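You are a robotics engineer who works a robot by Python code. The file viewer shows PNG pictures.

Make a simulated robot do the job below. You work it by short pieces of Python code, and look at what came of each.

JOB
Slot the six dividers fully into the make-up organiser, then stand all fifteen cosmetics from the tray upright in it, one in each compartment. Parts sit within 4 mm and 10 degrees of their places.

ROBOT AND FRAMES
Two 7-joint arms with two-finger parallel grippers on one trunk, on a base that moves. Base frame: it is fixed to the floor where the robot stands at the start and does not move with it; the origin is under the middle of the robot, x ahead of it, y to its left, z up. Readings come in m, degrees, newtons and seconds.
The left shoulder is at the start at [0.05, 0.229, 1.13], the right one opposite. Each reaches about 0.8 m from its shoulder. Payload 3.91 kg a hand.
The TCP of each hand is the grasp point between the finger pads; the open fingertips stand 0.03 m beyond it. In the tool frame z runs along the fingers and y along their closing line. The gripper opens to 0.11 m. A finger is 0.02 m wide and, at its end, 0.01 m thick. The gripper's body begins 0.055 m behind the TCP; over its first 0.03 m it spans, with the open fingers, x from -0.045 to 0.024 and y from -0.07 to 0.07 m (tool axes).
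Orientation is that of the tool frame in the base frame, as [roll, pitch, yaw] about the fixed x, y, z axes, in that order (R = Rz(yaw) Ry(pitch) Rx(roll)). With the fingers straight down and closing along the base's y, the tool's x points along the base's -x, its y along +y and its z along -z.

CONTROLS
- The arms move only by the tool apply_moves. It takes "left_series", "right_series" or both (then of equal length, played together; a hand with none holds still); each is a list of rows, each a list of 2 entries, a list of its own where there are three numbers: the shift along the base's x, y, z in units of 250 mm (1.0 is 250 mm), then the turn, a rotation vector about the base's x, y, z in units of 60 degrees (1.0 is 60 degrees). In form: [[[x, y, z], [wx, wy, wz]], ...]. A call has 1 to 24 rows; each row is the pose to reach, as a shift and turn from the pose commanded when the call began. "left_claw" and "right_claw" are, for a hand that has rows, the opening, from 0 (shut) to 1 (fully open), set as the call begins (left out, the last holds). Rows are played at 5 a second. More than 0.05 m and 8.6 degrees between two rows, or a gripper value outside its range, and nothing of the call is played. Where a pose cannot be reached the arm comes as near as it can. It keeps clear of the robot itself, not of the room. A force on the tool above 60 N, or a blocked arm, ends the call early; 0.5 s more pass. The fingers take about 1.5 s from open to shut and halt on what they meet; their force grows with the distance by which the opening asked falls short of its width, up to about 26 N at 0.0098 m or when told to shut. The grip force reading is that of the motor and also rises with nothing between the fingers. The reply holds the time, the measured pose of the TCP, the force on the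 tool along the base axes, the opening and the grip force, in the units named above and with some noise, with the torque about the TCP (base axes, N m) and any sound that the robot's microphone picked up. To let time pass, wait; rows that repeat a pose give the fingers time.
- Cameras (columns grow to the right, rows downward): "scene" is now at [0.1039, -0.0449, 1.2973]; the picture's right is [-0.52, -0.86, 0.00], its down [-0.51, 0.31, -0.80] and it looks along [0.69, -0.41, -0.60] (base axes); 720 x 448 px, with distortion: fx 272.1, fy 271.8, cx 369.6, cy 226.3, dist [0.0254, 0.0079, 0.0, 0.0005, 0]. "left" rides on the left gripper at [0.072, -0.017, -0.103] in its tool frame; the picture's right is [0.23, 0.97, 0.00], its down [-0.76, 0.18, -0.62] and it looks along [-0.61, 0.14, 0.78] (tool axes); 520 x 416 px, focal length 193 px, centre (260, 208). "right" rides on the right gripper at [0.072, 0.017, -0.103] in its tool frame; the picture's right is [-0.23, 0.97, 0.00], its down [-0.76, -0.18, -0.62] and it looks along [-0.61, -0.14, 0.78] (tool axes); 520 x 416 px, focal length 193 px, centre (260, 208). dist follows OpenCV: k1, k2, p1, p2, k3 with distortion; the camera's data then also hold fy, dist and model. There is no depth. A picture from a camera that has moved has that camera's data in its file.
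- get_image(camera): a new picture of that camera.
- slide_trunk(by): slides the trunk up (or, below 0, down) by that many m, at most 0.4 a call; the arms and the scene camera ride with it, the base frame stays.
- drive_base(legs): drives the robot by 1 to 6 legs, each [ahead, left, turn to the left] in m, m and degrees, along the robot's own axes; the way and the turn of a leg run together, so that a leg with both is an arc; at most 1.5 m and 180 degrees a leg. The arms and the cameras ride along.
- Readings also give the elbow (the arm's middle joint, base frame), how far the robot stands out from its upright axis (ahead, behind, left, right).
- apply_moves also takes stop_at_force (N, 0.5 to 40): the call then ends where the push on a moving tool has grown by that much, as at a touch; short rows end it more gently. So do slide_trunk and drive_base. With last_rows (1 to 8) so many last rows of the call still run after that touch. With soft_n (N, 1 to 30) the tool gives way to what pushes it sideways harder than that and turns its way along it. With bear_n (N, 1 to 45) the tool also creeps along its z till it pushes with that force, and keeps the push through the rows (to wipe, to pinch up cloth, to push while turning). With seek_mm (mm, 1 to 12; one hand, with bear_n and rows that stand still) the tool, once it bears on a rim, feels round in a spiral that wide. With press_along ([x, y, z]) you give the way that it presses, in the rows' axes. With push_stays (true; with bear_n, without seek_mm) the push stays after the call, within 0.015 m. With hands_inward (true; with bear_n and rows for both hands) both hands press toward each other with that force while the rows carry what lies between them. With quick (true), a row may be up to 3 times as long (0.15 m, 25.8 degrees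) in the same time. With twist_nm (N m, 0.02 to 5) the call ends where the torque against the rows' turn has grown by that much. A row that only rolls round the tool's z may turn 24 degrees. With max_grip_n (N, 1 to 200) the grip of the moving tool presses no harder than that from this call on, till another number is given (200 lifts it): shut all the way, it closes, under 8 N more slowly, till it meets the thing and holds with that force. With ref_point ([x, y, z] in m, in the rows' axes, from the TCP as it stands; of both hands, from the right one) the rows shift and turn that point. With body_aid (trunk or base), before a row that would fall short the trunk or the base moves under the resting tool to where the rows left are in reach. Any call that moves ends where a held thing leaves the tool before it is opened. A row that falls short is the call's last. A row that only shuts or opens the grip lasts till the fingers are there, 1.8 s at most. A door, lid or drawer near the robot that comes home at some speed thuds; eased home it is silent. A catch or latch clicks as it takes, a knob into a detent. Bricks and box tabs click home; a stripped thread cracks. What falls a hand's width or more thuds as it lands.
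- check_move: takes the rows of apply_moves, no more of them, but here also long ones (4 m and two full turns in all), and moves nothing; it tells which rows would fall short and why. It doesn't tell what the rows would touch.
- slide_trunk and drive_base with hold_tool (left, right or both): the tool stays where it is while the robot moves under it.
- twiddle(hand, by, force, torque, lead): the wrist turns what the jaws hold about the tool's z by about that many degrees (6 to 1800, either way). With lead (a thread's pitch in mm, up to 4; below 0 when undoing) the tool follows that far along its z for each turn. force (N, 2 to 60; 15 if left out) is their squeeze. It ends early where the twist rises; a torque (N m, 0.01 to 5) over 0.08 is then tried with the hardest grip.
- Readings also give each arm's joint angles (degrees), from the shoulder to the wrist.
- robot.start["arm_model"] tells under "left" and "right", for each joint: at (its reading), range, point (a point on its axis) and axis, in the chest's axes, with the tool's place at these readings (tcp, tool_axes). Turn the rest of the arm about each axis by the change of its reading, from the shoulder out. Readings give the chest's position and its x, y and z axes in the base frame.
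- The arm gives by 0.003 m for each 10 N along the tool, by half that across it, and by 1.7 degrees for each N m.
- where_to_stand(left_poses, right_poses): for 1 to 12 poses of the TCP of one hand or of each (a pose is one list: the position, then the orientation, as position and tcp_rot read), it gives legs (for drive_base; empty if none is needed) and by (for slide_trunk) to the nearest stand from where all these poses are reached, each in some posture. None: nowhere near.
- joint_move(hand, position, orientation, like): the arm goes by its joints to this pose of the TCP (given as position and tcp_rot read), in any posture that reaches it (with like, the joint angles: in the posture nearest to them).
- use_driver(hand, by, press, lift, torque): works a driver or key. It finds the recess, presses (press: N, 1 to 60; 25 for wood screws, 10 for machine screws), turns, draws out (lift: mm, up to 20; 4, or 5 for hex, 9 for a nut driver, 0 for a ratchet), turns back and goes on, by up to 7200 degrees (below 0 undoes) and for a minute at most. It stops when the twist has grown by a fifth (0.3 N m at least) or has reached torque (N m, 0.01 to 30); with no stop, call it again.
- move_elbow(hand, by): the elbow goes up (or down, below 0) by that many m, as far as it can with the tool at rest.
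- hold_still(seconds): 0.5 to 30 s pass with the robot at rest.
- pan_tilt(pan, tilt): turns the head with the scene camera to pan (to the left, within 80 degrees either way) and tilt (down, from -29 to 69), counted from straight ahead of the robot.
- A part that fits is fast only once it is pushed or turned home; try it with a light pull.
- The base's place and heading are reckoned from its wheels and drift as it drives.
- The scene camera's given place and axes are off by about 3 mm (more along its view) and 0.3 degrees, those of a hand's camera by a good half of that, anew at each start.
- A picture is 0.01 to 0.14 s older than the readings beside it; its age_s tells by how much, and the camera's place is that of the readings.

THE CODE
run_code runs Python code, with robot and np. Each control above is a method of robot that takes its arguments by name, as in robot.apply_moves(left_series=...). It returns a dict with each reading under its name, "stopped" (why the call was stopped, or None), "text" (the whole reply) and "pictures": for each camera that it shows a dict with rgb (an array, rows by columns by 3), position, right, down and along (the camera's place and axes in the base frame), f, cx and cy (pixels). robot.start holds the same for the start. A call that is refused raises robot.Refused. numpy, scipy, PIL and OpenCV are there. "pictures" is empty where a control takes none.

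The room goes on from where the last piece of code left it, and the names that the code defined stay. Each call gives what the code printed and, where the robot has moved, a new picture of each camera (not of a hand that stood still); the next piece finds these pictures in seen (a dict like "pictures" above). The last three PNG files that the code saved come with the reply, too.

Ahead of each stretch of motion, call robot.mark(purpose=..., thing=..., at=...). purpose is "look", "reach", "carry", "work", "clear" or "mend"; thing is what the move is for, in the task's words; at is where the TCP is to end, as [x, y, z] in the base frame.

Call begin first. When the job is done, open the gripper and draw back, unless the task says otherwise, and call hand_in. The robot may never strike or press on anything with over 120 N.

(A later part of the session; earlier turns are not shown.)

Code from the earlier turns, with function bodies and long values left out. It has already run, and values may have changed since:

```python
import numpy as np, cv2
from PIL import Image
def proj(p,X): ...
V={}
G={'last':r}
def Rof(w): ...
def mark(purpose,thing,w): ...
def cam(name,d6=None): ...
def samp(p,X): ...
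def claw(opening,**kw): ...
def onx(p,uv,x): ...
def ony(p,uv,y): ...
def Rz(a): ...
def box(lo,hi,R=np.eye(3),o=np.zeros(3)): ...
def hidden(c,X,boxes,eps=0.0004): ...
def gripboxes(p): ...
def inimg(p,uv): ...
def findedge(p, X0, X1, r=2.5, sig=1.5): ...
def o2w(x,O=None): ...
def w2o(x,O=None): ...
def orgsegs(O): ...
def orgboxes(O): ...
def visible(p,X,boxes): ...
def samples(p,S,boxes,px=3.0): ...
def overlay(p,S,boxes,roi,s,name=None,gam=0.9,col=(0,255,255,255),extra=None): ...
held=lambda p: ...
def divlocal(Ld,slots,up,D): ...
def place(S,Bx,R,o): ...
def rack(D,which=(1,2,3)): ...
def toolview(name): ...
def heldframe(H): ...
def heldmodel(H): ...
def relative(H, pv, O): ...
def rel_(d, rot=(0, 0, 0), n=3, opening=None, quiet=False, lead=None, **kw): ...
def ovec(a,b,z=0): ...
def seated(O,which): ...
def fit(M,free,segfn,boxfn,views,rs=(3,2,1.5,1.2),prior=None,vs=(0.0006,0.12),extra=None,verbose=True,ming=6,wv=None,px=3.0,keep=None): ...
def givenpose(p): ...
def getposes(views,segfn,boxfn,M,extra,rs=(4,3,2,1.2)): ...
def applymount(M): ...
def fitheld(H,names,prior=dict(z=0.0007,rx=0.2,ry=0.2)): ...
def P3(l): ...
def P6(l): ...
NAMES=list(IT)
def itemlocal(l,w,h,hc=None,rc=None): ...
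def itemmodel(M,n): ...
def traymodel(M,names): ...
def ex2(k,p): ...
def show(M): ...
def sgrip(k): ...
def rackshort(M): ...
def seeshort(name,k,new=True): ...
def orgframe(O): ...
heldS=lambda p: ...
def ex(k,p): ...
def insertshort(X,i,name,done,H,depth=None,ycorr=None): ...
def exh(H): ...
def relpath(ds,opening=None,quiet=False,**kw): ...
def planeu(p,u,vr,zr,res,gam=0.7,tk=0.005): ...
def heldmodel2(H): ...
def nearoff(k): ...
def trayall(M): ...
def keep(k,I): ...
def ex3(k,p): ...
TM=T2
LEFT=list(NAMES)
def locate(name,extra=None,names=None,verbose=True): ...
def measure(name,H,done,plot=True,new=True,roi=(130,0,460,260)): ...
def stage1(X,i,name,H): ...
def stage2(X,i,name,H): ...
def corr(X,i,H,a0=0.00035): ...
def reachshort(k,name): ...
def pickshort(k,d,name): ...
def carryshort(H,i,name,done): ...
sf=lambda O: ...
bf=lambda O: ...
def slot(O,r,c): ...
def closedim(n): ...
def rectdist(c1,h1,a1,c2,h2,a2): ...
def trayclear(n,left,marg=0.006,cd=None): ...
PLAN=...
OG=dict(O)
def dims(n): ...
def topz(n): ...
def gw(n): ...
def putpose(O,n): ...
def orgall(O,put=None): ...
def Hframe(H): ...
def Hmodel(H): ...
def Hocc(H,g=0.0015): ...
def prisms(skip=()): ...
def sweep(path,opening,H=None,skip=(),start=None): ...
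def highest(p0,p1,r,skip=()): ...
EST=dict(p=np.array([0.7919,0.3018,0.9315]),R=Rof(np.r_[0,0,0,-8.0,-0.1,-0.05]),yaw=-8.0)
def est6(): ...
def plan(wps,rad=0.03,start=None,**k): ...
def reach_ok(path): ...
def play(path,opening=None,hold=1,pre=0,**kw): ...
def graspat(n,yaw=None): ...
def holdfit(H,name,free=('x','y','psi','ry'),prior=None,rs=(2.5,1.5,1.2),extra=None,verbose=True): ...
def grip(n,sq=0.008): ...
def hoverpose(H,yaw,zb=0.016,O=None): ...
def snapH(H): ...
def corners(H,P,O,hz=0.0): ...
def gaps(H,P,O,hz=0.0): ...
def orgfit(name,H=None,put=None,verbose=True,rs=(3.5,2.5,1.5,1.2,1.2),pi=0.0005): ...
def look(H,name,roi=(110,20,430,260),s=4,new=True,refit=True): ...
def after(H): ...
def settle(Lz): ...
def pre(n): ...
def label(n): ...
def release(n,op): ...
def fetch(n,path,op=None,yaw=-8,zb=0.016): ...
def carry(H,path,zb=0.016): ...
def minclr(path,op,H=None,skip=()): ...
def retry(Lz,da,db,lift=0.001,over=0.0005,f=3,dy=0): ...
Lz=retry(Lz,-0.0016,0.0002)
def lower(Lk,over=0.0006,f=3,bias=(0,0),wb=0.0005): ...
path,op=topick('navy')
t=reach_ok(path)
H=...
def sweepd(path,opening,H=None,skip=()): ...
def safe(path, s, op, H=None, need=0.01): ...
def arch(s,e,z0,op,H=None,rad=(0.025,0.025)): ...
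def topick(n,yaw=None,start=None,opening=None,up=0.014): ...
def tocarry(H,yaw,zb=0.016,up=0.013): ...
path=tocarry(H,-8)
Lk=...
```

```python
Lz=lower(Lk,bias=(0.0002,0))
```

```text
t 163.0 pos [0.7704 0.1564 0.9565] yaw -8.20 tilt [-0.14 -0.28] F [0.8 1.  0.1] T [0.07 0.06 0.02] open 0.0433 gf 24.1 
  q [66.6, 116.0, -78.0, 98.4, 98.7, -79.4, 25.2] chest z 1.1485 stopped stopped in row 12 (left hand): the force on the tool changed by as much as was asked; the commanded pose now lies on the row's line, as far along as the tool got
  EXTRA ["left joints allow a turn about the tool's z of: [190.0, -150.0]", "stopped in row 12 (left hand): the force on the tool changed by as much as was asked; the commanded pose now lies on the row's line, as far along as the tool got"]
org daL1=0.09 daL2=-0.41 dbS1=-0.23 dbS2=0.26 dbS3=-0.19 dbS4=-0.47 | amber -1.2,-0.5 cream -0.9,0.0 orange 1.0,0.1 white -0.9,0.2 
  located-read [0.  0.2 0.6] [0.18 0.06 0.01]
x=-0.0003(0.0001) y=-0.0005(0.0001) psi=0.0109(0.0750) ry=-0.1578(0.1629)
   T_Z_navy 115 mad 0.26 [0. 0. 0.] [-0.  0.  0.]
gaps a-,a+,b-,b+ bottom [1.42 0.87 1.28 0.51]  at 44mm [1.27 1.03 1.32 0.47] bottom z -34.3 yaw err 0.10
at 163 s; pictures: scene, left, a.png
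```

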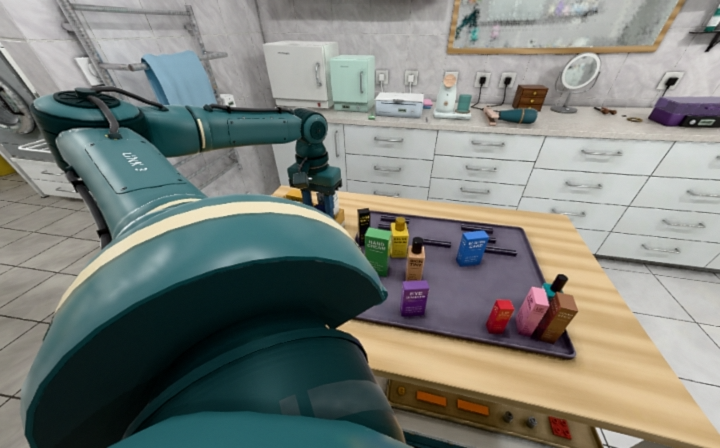

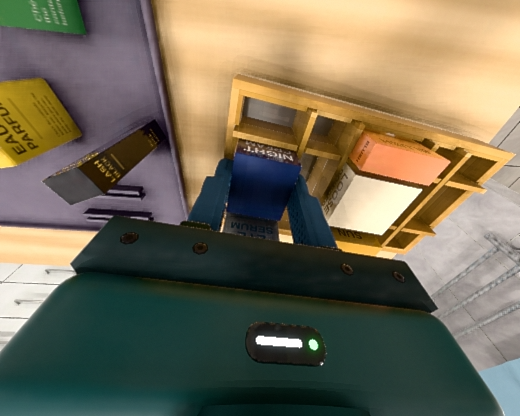

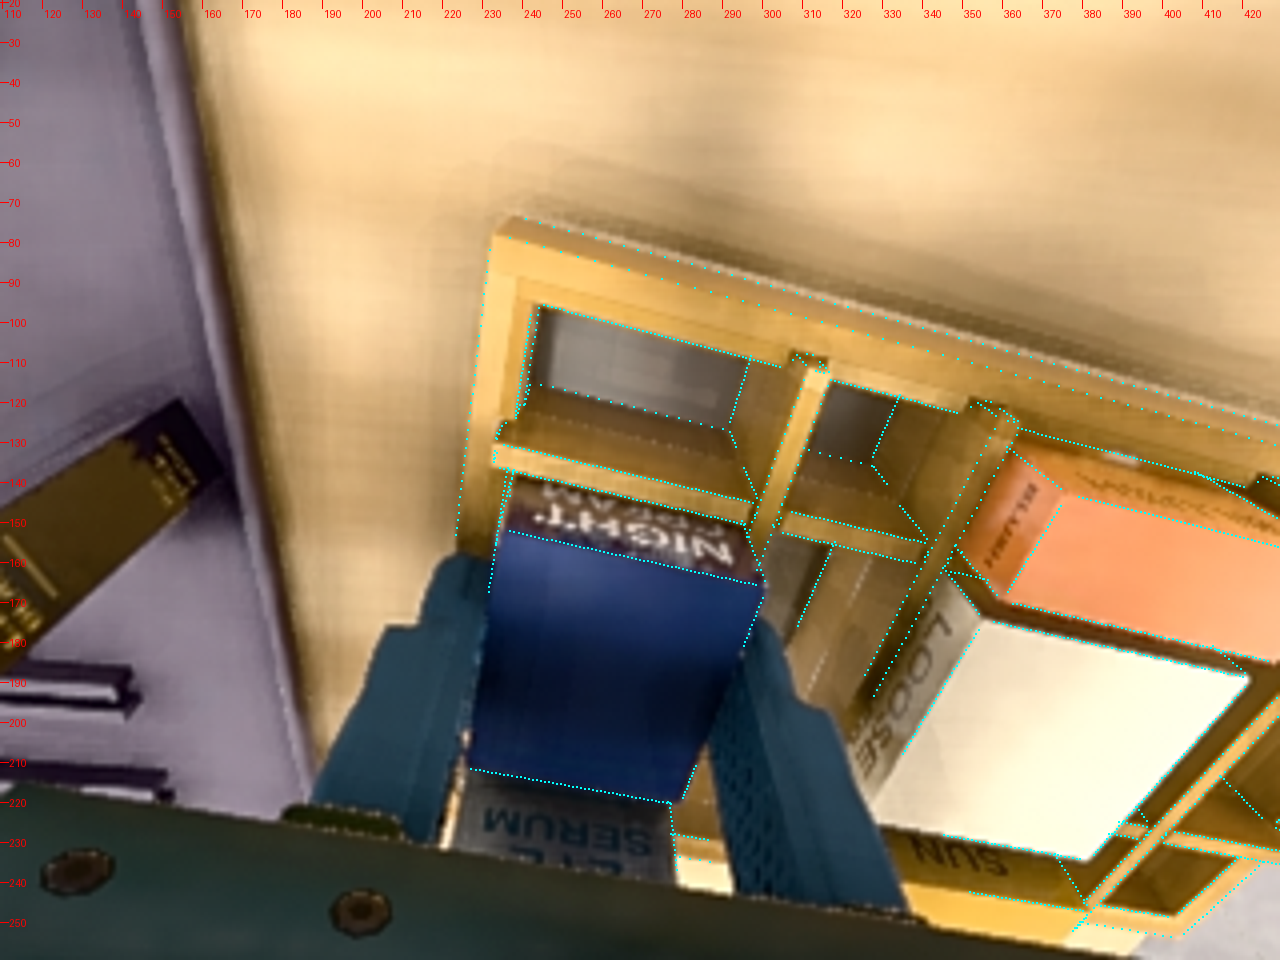

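```python
settle(Lz)
path,op=topick('purple'); t=reach_ok(path); print(t)
if 'every row' in t:
    release('navy',op); H,path=fetch('purple',path)
    import shutil; shutil.copy('a.png','b.png')
    if H and G['ok']: Lk=carry(H,path); print(Lk['da'],Lk['db'])
```

```text
z 1.019 11 rows [('fing', 'org', 4.0), ('fing', 'navy', 5.6), ('fing', 'purple', 6.0), ('fing2', 'purple', 6.1), ('fing2', 'navy', 10.1), ('fing', 'green', 17.5)]  []
every row is in reach
t 163.5 pos [0.7704 0.1564 0.9565] yaw -8.20 tilt [-0.14 -0.28] F [-0.6 -0.2  0.7] T [ 0.03 -0.03 -0.01] open 0.0552 gf 0.0 
  q [66.6, 116.1, -78.0, 98.4, 98.7, -79.4, 25.2] chest z 1.1485 stopped None
  EXTRA ["left joints allow a turn about the tool's z of: [190.0, -150.0]"]
read-aim [-2.   0.7 -1.5]
t 166.1 pos [ 0.5833 -0.0885  0.945 ] yaw 16.00 tilt [ 0.03 -0.1 ] F [-0.1  0.7 -0.2] T [0.02 0.03 0.01] open 0.0552 gf 0.1 
  q [54.0, 87.6, -56.7, 137.2, 87.1, -89.3, 116.2] chest z 1.1494 stopped None
  EXTRA ["left joints allow a turn about the tool's z of: [280.0, -50.0]"]
zf=0.8652(0.0000)
   P_purple 302 mad 0.22 [ 0.7 -0.   0.6] [ 0.02 -0.04  0.07]
tcp-aim [-1.3  0.8 -0.9] in tool [-1.  -1.1 -0.9]
t 166.9 pos [ 0.5835 -0.0885  0.9453] yaw 16.00 tilt [-0. -0.] F [0.1 0.1 0.5] T [ 0.03 -0.01  0.03] open 0.0424 gf 24.0 
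  q [54.0, 87.6, -56.6, 137.2, 87.1, -89.3, 116.1] chest z 1.1493 stopped None
  EXTRA ["left joints allow a turn about the tool's z of: [280.0, -50.0]"]
u_purple=0.5850(0.0001) v_purple=-0.0887(0.0002) psi_purple=-73.8667(0.3510)
   G_purple 275 mad 0.21 [ 0.5 -0.1  0.3] [ 0.03 -0.12  0.09]
x=0.0000(0.0001) y=0.0000(0.0002) psi=0.0121(0.1624) ry=0.0171(0.1691) rx=0.0115(0.1744)
   T_G_purple 138 mad 0.19 [-0. -0. -0.] [-0. -0. -0.]
in hand: bottom [-0.5  -0.47 80.58] top [-0.69 -0.46  3.28] x-axis -90.03 tcp [ 0.5842 -0.0885  0.9458] est [ 0.5852 -0.0892  0.9465]
x=-0.0000(0.0001) y=-0.0004(0.0001) ry=-0.0172(0.1681)
   T_G_purple 138 mad 0.18 [ 0.  0. -0.] [-0. -0. -0.]
purple hover [ 0.7304  0.162   1.0096 -8.1    -0.0061 -0.0427]
z 1.066 12 rows [('item', 'org', 5.9), ('item', 'navy', 6.5), ('item', 'green', 13.0)]  []
every row is in reach
read-aim [ 0.9 -2.   0.9]
t 169.7 pos [0.7312 0.1601 1.0105] yaw -8.20 tilt [ 0.2  -0.03] F [ 0.1 -0.3 -0.4] T [ 0.01 -0.03 -0.01] open 0.0424 gf 24.2 
  q [73.9, 122.6, -73.7, 106.8, 98.8, -90.2, 28.0] chest z 1.1495 stopped None
  EXTRA ["left joints allow a turn about the tool's z of: [200.0, -140.0]"]
org daL1=0.07 daL2=-0.43 dbS1=-0.20 dbS2=0.34 dbS3=-0.09 dbS4=-0.39 | amber -1.1,-0.5 cream -1.2,0.4 orange 1.0,0.1 white -0.9,0.3 navy -0.1,0.3 
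  located-read [-0.3  1.  -0.4] [0.1  0.05 0.  ]
x=0.0000(0.0000) y=-0.0004(0.0001) psi=0.0006(0.0751) ry=0.0618(0.0885)
   T_H_purple 143 mad 0.14 [-0. -0. -0.] [ 0. -0.  0.]
gaps a-,a+,b-,b+ bottom [1.34 0.59 0.77 1.1 ]  at 44mm [1.53 0.4  0.64 1.22] bottom z 16.4 yaw err 0.10
-0.00045173157260900234 0.00021482681791811436
at 170 s; pictures: scene, left, b.png, a.png
```

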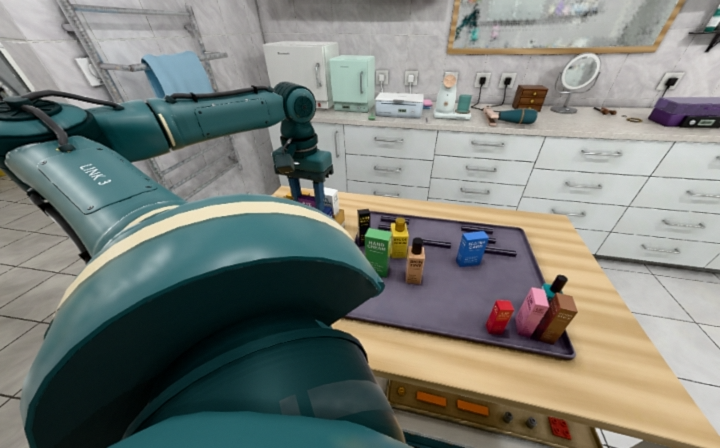

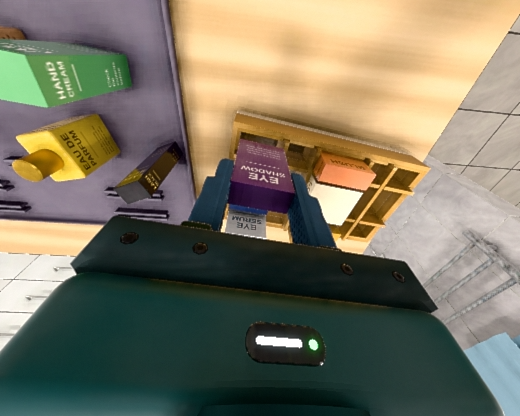

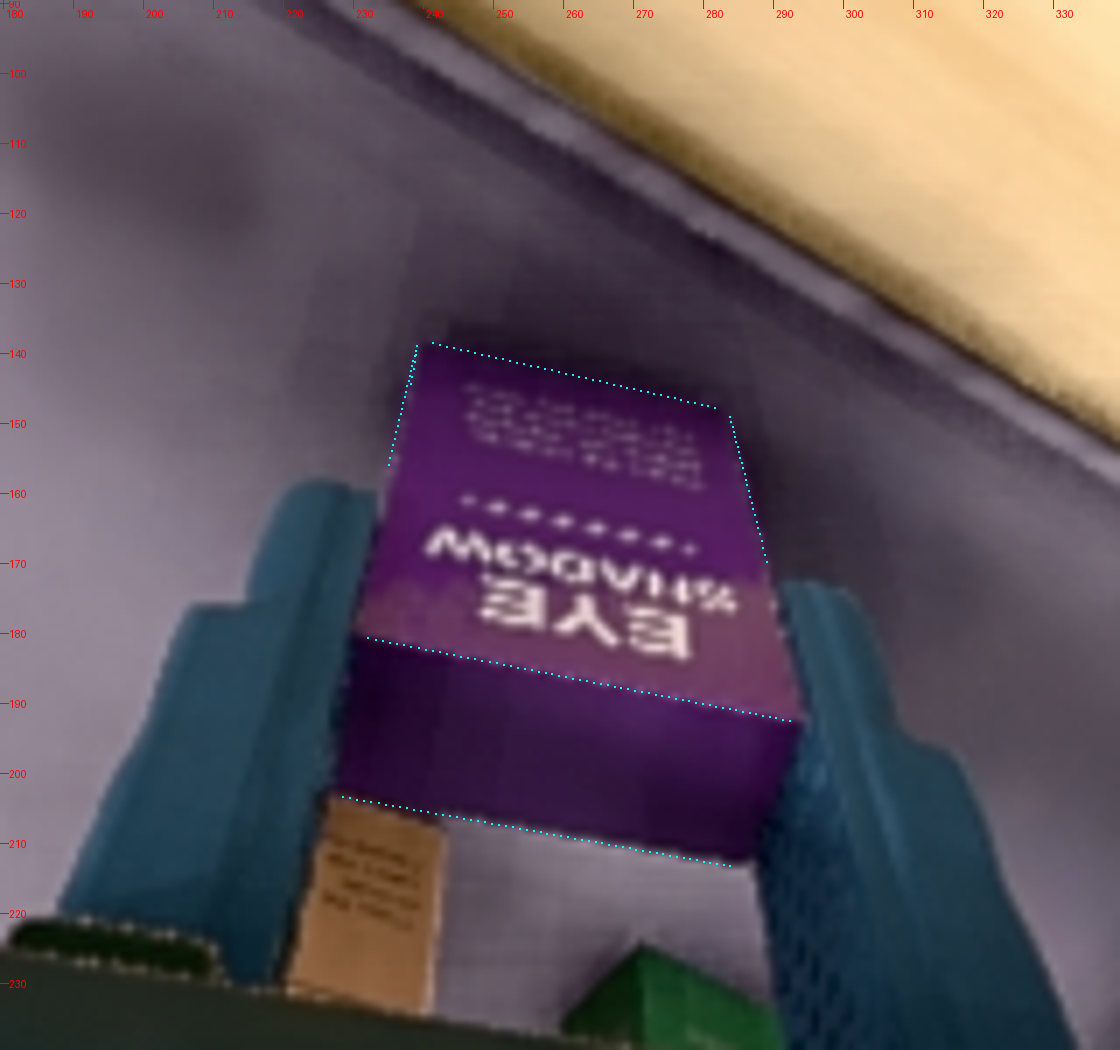

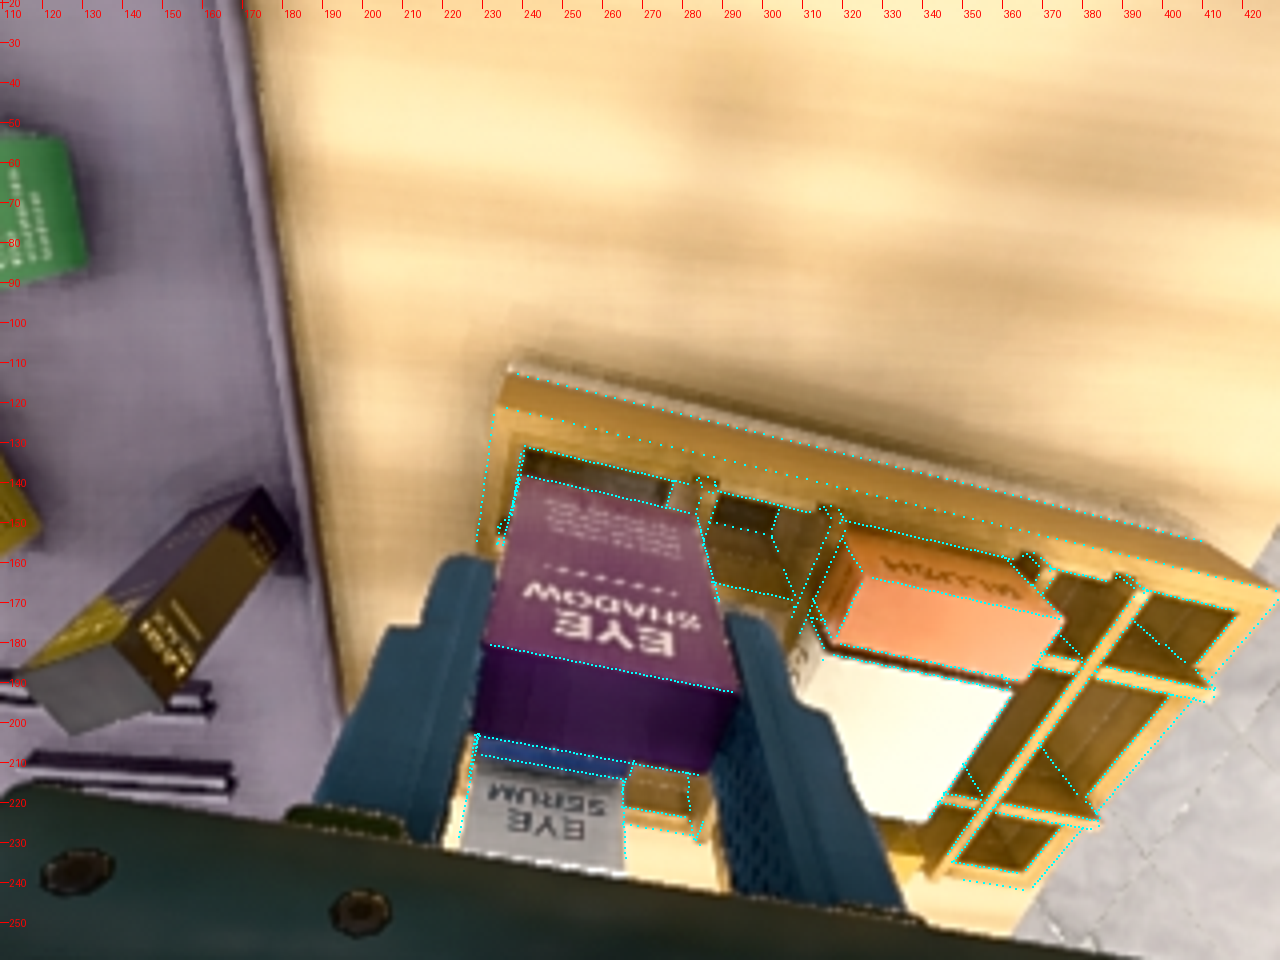

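```python
Lz=lower(Lk)
vs_=['P_cream','G_cream','P_navy','P_white','P_amber']
allv={'P_cream':[n for n in NAMES if n not in('amber',)]}
def keepf(k,I): return np.ones(len(I),bool)
nm=['teal','pink','brown','red','blue','skin','perf','green']
M=dict(TM)
M,PV=fit(M,[k+'_teal' for k in ('u','v','psi','l','w','zt','zc','rc')],lambda M:traymodel(M,nm)[0],lambda M:traymodel(M,nm)[1],['P_cream']+[k for k in ('Y','Y2','B','J') if k in V],extra=Hocc(None),rs=(3,2,1.5,1.2),px=1.5,vs=(0.001,0.1))
S,B=traymodel(M,nm)
overlay(PV['P_cream'],S,B,(120,0,240,110),9,'b.png')
ims=[]
for k in PV:
    if k=='P_cream': continue
    c=proj(PV[k],np.array([[M['u_teal'],M['v_teal'],0.905]]))[0]; print(k,c)
    if 40<c[0]<480 and 40<c[1]<380: ims.append(overlay(PV[k],S,B,(int(c[0]-40),int(c[1]-40),int(c[0]+40),int(c[1]+40)),7))
if ims:
    Wd=Image.new('RGB',(560*len(ims),560))
    for i,m in enumerate(ims): Wd.paste(m,(560*i,0))
    Wd.save('c.png')
```

```text
t 172.4 pos [0.7308 0.1626 0.9599] yaw -8.20 tilt [ 0.18 -0.13] F [-0.5  1.3  3. ] T [-0.1   0.   -0.04] open 0.0424 gf 24.3 
  q [74.8, 122.1, -83.4, 107.6, 95.6, -81.7, 28.2] chest z 1.1508 stopped None
  EXTRA ["left joints allow a turn about the tool's z of: [200.0, -140.0]"]
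org daL1=0.07 daL2=-0.56 dbS1=-0.13 dbS2=0.32 dbS3=-0.05 dbS4=-0.40 | amber -1.1,-0.5 cream -1.3,0.3 orange 1.0,0.2 white -0.9,0.3 navy 0.2,0.4 
  located-read [-0.3 -0.9 -0.6] [ 0.13  0.14 -0.01]
x=-0.0001(0.0001) y=-0.0003(0.0002) psi=0.0023(0.0768) ry=0.0358(0.1856)
   T_Z_purple 87 mad 0.16 [ 0. -0.  0.] [0. 0. 0.]
gaps a-,a+,b-,b+ bottom [1.   0.92 1.26 0.67]  at 44mm [1.16 0.77 1.12 0.81] bottom z -34.3 yaw err 0.11
u_teal=0.6445(0.0001) v_teal=-0.3376(0.0000) psi_teal=-1.7240(0.1192) l_teal=0.0301(0.0001) w_teal=0.0274(0.0000) zt_teal=0.9192(0.0001) zc_teal=0.9531(0.0001) rc_teal=0.0080(0.0000)
   P_cream 933 mad 0.27 [-0.6  0.6 -0. ] [ 0.01  0.11 -0.08]
   Y 706 mad 0.24 [-0.6  0.3 -0.1] [ 0.17 -0.05  0.14]
   Y2 448 mad 0.22 [-1.2  0.7  0.2] [0.01 0.09 0.19]
   B 668 mad 0.18 [-1.1  0.6  0.7] [0.04 0.03 0.07]
   J 414 mad 0.24 [-0.3  0.6 -0.2] [-0.02 -0.08  0.23]
Y [445.0158 143.3325]
Y2 [504.0662 167.3643]
B [489.703  117.7212]
J [ 35.7761 208.4897]
at 172 s; pictures: scene, left, a.png, b.png, c.png
```

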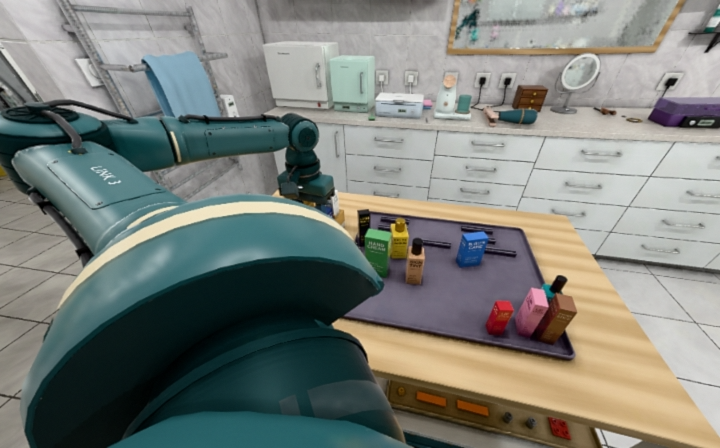

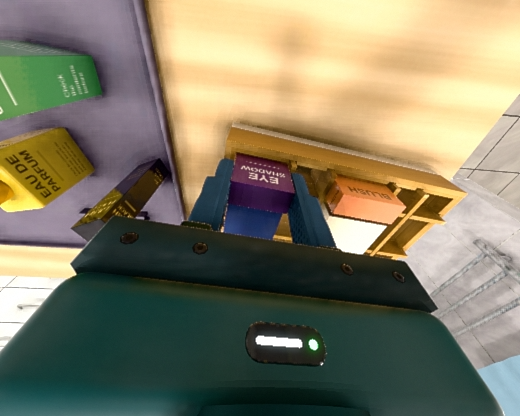

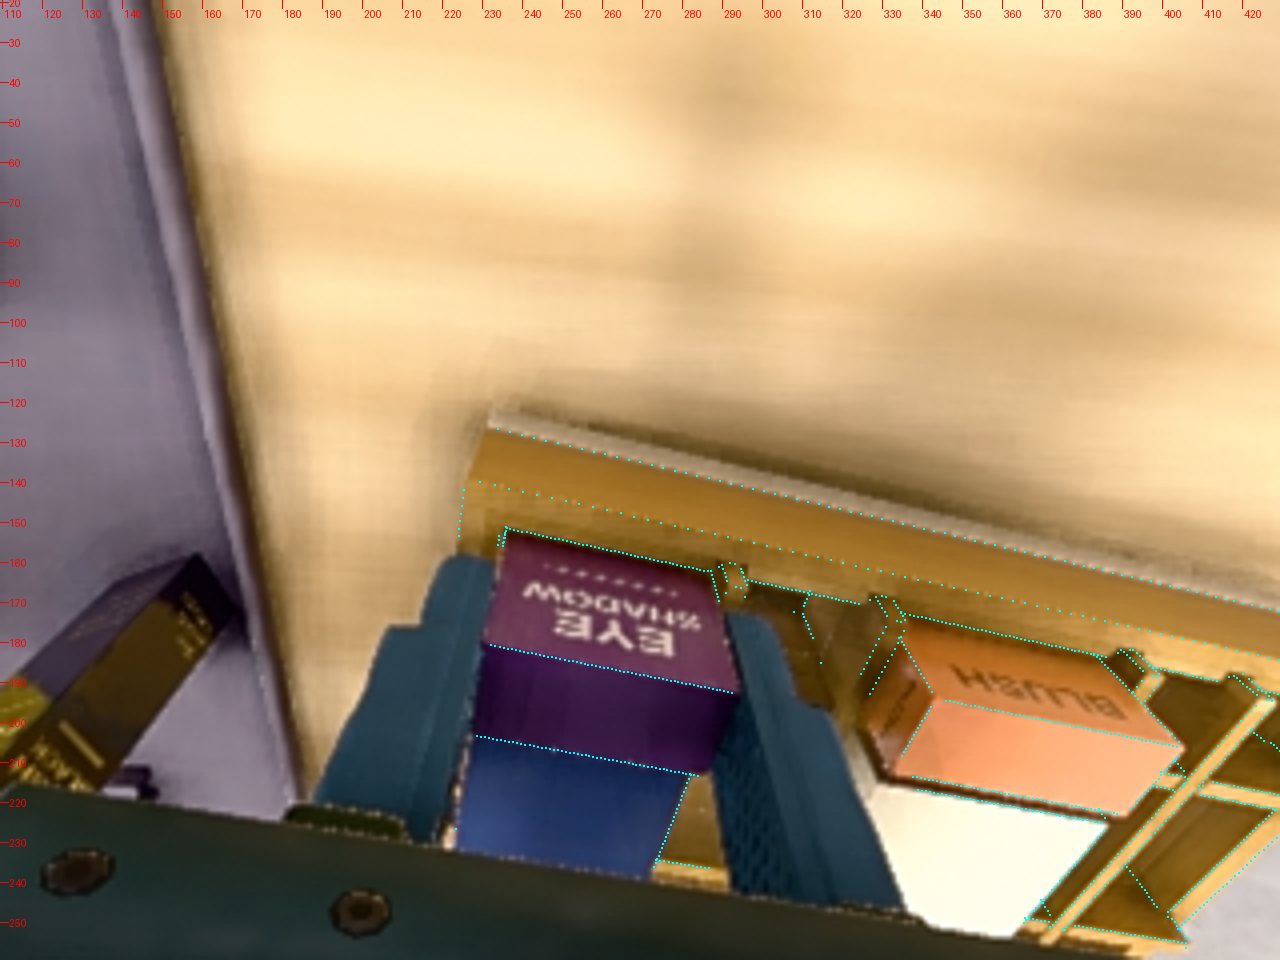

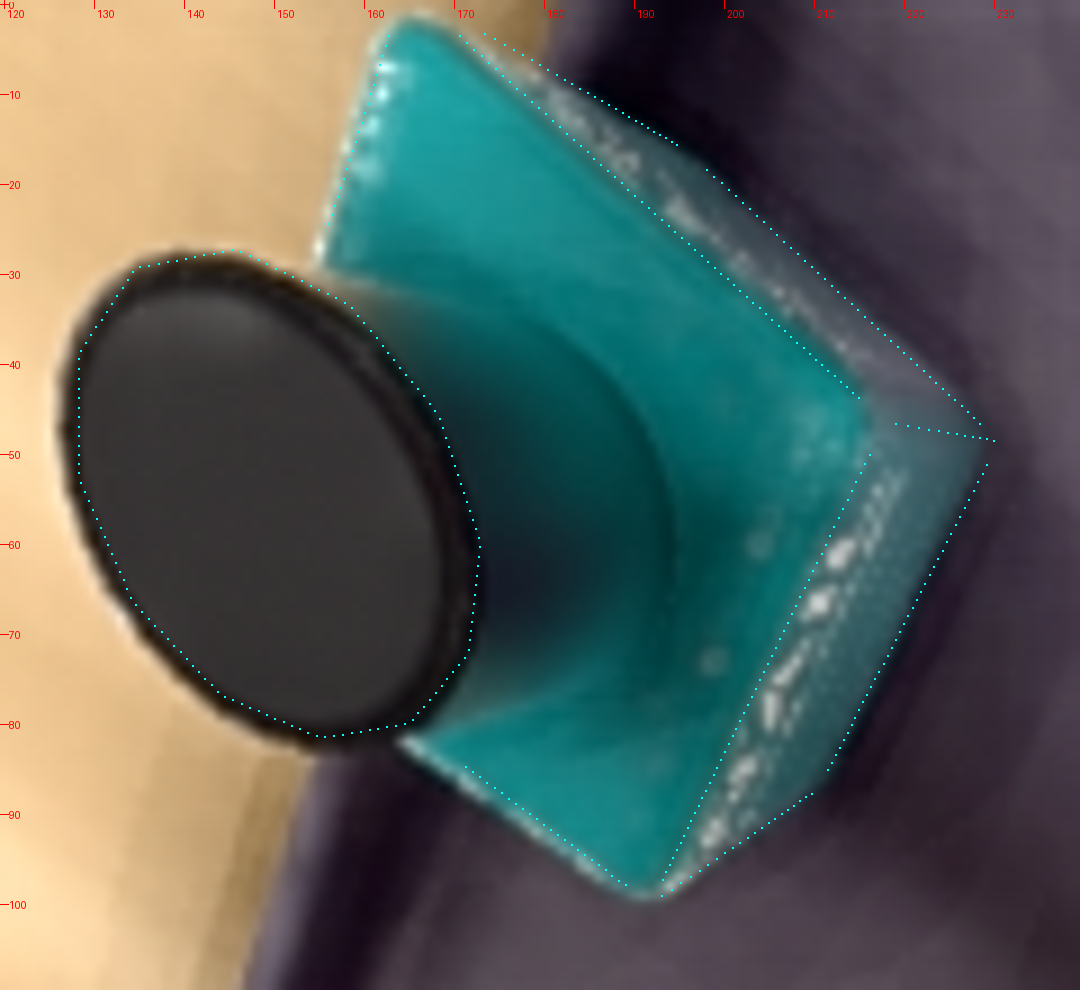

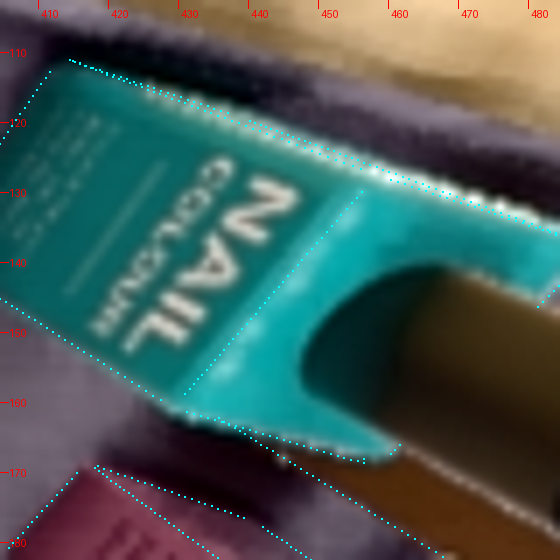

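```python
def roundsegs(l,w,h,rho,hc,rc,R,o,cp,sel=None):
    c=R.T@(cp-o); hs=np.array([l/2-rho,w/2-rho,h/2-rho]); ce=np.array([0,0,h/2]); S=[]; ok=[]
    for ax in range(3):
        i,j=[k for k in range(3) if k!=ax]
        for si in (-1,1):
            for sj in (-1,1):
                e=ce.copy(); e[i]+=si*hs[i]; e[j]+=sj*hs[j]; d=np.array([c[i]-e[i],c[j]-e[j]]); D=np.linalg.norm(d); d/=D
                best=None
                for sg in (1,-1):
                    nn=d*rho/D+sg*np.array([-d[1],d[0]])*np.sqrt(1-(rho/D)**2); q=min(nn[0]*si,nn[1]*sj)
                    if best is None or q>best[0]: best=(q,nn)
                a=e.copy(); a[i]+=rho*best[1][0]; a[j]+=rho*best[1][1]; b=a.copy(); a[ax]-=hs[ax]-0.0005; b[ax]+=hs[ax]-0.0005
                S.append((a,b)); ok.append(best[0]>0.02)
    D=np.hypot(c[0],c[1]); a0=np.arctan2(c[1],c[0]); t=np.arccos(min(rc/D,0.99))
    for sg in (1,-1):
        q=rc*np.array([np.cos(a0+sg*t),np.sin(a0+sg*t)]); S.append((np.r_[q,h+0.002],np.r_[q,hc-0.002])); ok.append(D>rc*1.5)
    r2=0.001; an=a0+np.linspace(t+0.15,2*np.pi-t-0.15,11); pts=[]
    for x in an:
        er=np.array([np.cos(x),np.sin(x),0]); e=(rc-r2)*er*1.005+[0,0,hc-r2]; v=c-e; d=np.array([v@er,v[2]]); d/=np.linalg.norm(d); pts.append(e+r2*(d[1]*er-d[0]*np.array([0,0,1])))
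    for i in range(10): S.append((pts[i],pts[i+1])); ok.append(True)
    s=0.45*rho; Bx=[([-l/2+s,-w/2+s,s],[l/2-s,w/2-s,h-s]),([-rc*0.68,-rc*0.68,h],[rc*0.68,rc*0.68,hc-0.001])]
    S,B=place(np.array(S),Bx,R,o); B.append(box([-rc*0.68,-rc*0.68,h],[rc*0.68,rc*0.68,hc-0.001],R@Rz(45),o))
    return S,B,np.array(ok)
def bottlefit(n,views,present,M=None,free=('u','v','psi','l','w','zt','zc','rc','rho'),prior=None):
    M=dict(M or TM); M.setdefault('rho_'+n,0.002); cps={k:cam(k)['position'] for k in views}
    oth=sorted(set(sum([list(v) for v in present.values()],[]))-{n}); So=[itemmodel(TM,m)[0] for m in oth]
    def rs_(M,k): return roundsegs(M['l_'+n],M['w_'+n],M['zt_'+n]-M['zf'],M['rho_'+n],M['zc_'+n]-M['zf'],M['rc_'+n],Rz(M['psi_'+n]),np.array([M['u_'+n],M['v_'+n],M['zf']]),cps[k])
    sf=lambda M:np.concatenate([rs_(M,k)[0] for k in views]+So); bf=lambda M:rs_(M,views[0])[1]
    mask={k:np.concatenate([rs_(M,k)[2]&(k==q) for q in views]+[np.full(len(s),m in present[k] and 'zc_'+m not in TM) for s,m in zip(So,oth)]) for k in views}
    ex=lambda k,p:gripboxes(p)+[b for m in present[k] if m!=n for b in itemmodel(TM,m)[1]]
    M,PV=fit(M,[k+'_'+n for k in free],sf,bf,views,extra=ex,keep=lambda k,I:mask[k][I],rs=(2.5,2,1.5,1.2),px=1.5,vs=(0.001,0.1),prior=dict({'rho_'+n:0.0005},**(prior or {})))
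    ims=[]
    for k in views:
        S,B,ok=rs_(M,k); q=proj(PV[k],S.reshape(-1,3)); c=(q.max(0)+q.min(0))/2; r=int(max(q.max(0)-q.min(0))/2+8); c=np.clip(c,r,[520-r,416-r]).astype(int)
        ims.append(overlay(PV[k],S[ok],B+ex(k,PV[k]),(c[0]-r,c[1]-r,c[0]+r,c[1]+r),8).resize((640,640)))
    Wd=Image.new('RGB',(640*min(len(ims),2),640*((len(ims)+1)//2)))
    for i,m in enumerate(ims): Wd.paste(m,(640*(i%2),640*(i//2)))
    return M,Wd
M['l_teal']=0.0315; M['w_teal']=0.0276; M['zc_teal']=0.9545
pres={k:NAMES for k in ('Y','Y2','B','J')}; pres['P_cream']=[n for n in NAMES if n!='amber']
MT,Wd=bottlefit('teal',['P_cream','Y','B','J'],pres,M); Wd.save('b.png')
```

```text
u_teal=0.6446(0.0000) v_teal=-0.3377(0.0000) psi_teal=-0.5735(0.1793) l_teal=0.0310(0.0001) w_teal=0.0280(0.0001) zt_teal=0.9204(0.0002) zc_teal=0.9540(0.0001) rc_teal=0.0078(0.0000) rho_teal=0.0027(0.0002)
   P_cream 1579 mad 0.23 [-0.6  0.5  0. ] [ 0.06  0.08 -0.14]
   Y 908 mad 0.22 [-0.7  0.2  0.4] [ 0.18 -0.14  0.14]
   B 940 mad 0.18 [-1.3  0.6  0.8] [ 0.01 -0.01  0.06]
   J 598 mad 0.21 [-0.3  0.4 -0.2] [-0.05 -0.11  0.08]
at 172 s; pictures: b.png
```

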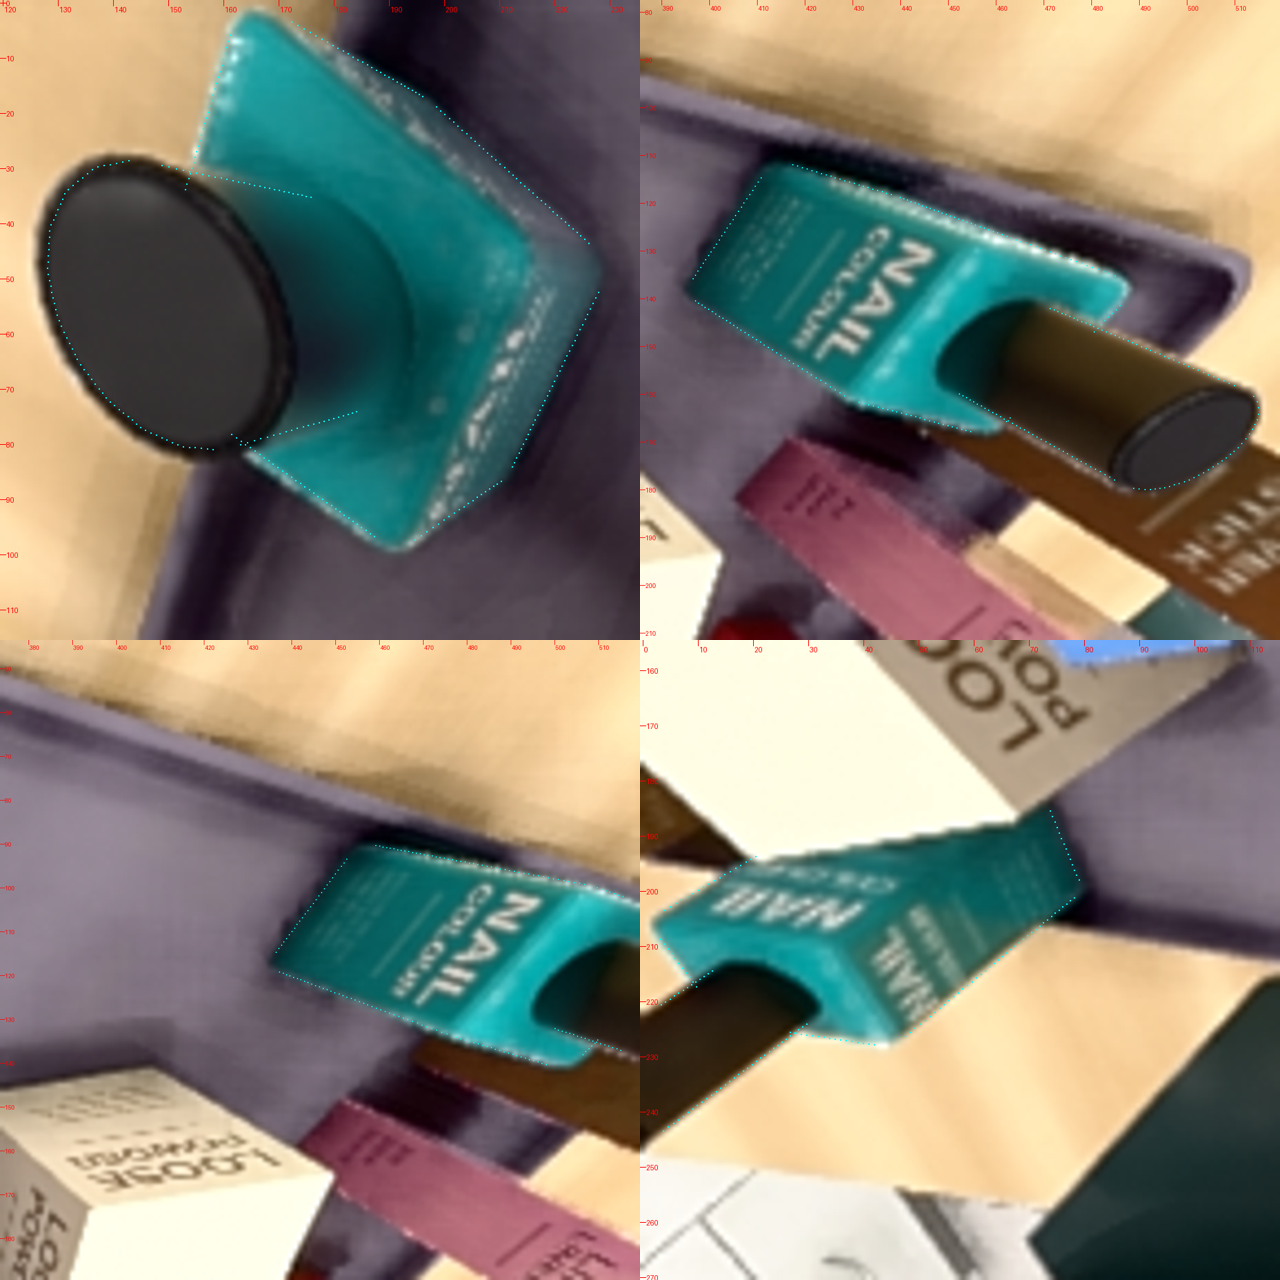

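```python
MT['rc_teal']=0.0084; MT['l_teal']=0.0317; MT['u_teal']+=0.0003; MT['v_teal']-=0.0002
for i in range(2): MT,Wd=bottlefit('teal',['P_cream','Y','B','J'],pres,MT)
Wd.save('a.png')
pres['P_amber']=NAMES; pres['P_navy']=[n for n in NAMES if n not in ('amber','cream','orange','white')]
pres['H_navy']=pres['H_purple']=pres['H_white']=list(LEFT)
for i in range(2): MT,Wd=bottlefit('skin',['P_amber','P_navy','Y','B'],pres,MT)
Wd.save('b.png')
for i in range(2): MT,Wd=bottlefit('perf',['P_amber','H_purple','H_navy','Y'],pres,MT)
Wd.save('c.png')
```

```text
u_teal=0.6448(0.0000) v_teal=-0.3378(0.0000) psi_teal=-0.2829(0.1748) l_teal=0.0313(0.0001) w_teal=0.0280(0.0001) zt_teal=0.9198(0.0002) zc_teal=0.9543(0.0001) rc_teal=0.0082(0.0000) rho_teal=0.0029(0.0002)
   P_cream 1587 mad 0.23 [-0.7  0.5  0. ] [ 0.06  0.06 -0.14]
   Y 927 mad 0.21 [-0.8  0.8  0.7] [ 0.02 -0.17  0.15]
   B 938 mad 0.18 [-1.3  0.6  0.9] [-0.01 -0.01  0.05]
   J 600 mad 0.24 [-0.3  0.3 -0.1] [ 0.04 -0.1   0.16]
u_teal=0.6446(0.0000) v_teal=-0.3376(0.0000) psi_teal=-0.2490(0.1794) l_teal=0.0312(0.0001) w_teal=0.0283(0.0001) zt_teal=0.9205(0.0002) zc_teal=0.9541(0.0001) rc_teal=0.0078(0.0000) rho_teal=0.0032(0.0002)
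   P_cream 1580 mad 0.23 [-0.6  0.5  0. ] [ 0.06  0.09 -0.14]
   Y 919 mad 0.21 [-0.7  0.3  0.4] [ 0.15 -0.14  0.14]
   B 937 mad 0.18 [-1.3  0.6  0.9] [-0.   -0.01  0.05]
   J 598 mad 0.21 [-0.3  0.4 -0.2] [-0.05 -0.11  0.08]
u_skin=0.6746(0.0000) v_skin=-0.0849(0.0000) psi_skin=5.6276(0.1218) l_skin=0.0360(0.0001) w_skin=0.0322(0.0001) zt_skin=0.9419(0.0003) zc_skin=0.9739(0.0005) rc_skin=0.0107(0.0001) rho_skin=0.0021(0.0003)
   P_amber 1353 mad 0.20 [-0.1 -0.6 -0.4] [ 0.01 -0.06  0.02]
   P_navy 1494 mad 0.20 [-0.8  1.7  0.8] [-0.15  0.02  0.03]
   Y 746 mad 0.20 [-0.7  0.4  0.8] [ 0.07 -0.17  0.12]
   B 836 mad 0.17 [-1.3  0.5  1. ] [-0.   -0.03  0.05]
u_skin=0.6746(0.0000) v_skin=-0.0849(0.0000) psi_skin=5.6155(0.1231) l_skin=0.0360(0.0001) w_skin=0.0322(0.0001) zt_skin=0.9419(0.0003) zc_skin=0.9738(0.0005) rc_skin=0.0107(0.0001) rho_skin=0.0022(0.0003)
   P_amber 1355 mad 0.19 [-0.  -0.6 -0.4] [ 0.02 -0.03  0.02]
   P_navy 1491 mad 0.20 [-0.8  1.7  0.8] [-0.15  0.02  0.03]
   Y 746 mad 0.20 [-0.7  0.4  0.8] [ 0.07 -0.17  0.12]
   B 836 mad 0.17 [-1.3  0.5  1. ] [-0.   -0.03  0.05]
u_perf=0.7528(0.0001) v_perf=-0.0426(0.0001) psi_perf=12.5577(0.1455) l_perf=0.0486(0.0001) w_perf=0.0346(0.0002) zt_perf=0.9334(0.0002) zc_perf=0.9604(0.0001) rc_perf=0.0107(0.0000) rho_perf=0.0014(0.0003)
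   P_amber 1202 mad 0.24 [-0.6 -0.5 -0.5] [-0.05 -0.22  0.02]
   H_purple 660 mad 0.20 [-0.2  0.6 -0.4] [ 0.03 -0.03 -0.01]
   H_navy 480 mad 0.20 [0.1 0.2 1.1] [-0.11  0.06  0.04]
   Y 746 mad 0.20 [-0.7  0.4  0.8] [ 0.07 -0.17  0.12]
u_perf=0.7528(0.0001) v_perf=-0.0427(0.0000) psi_perf=12.4085(0.1413) l_perf=0.0487(0.0001) w_perf=0.0354(0.0001) zt_perf=0.9330(0.0002) zc_perf=0.9604(0.0001) rc_perf=0.0107(0.0000) rho_perf=0.0019(0.0002)
   P_amber 1232 mad 0.23 [-0.5 -0.5 -0.5] [-0.04 -0.19  0.02]
   H_purple 656 mad 0.19 [-0.2  0.7 -0.4] [ 0.02 -0.04 -0.03]
   H_navy 477 mad 0.21 [0.2 0.2 1.1] [-0.09  0.07  0.02]
   Y 746 mad 0.20 [-0.7  0.4  0.8] [ 0.07 -0.17  0.12]
at 172 s; pictures: a.png, b.png, c.png
```

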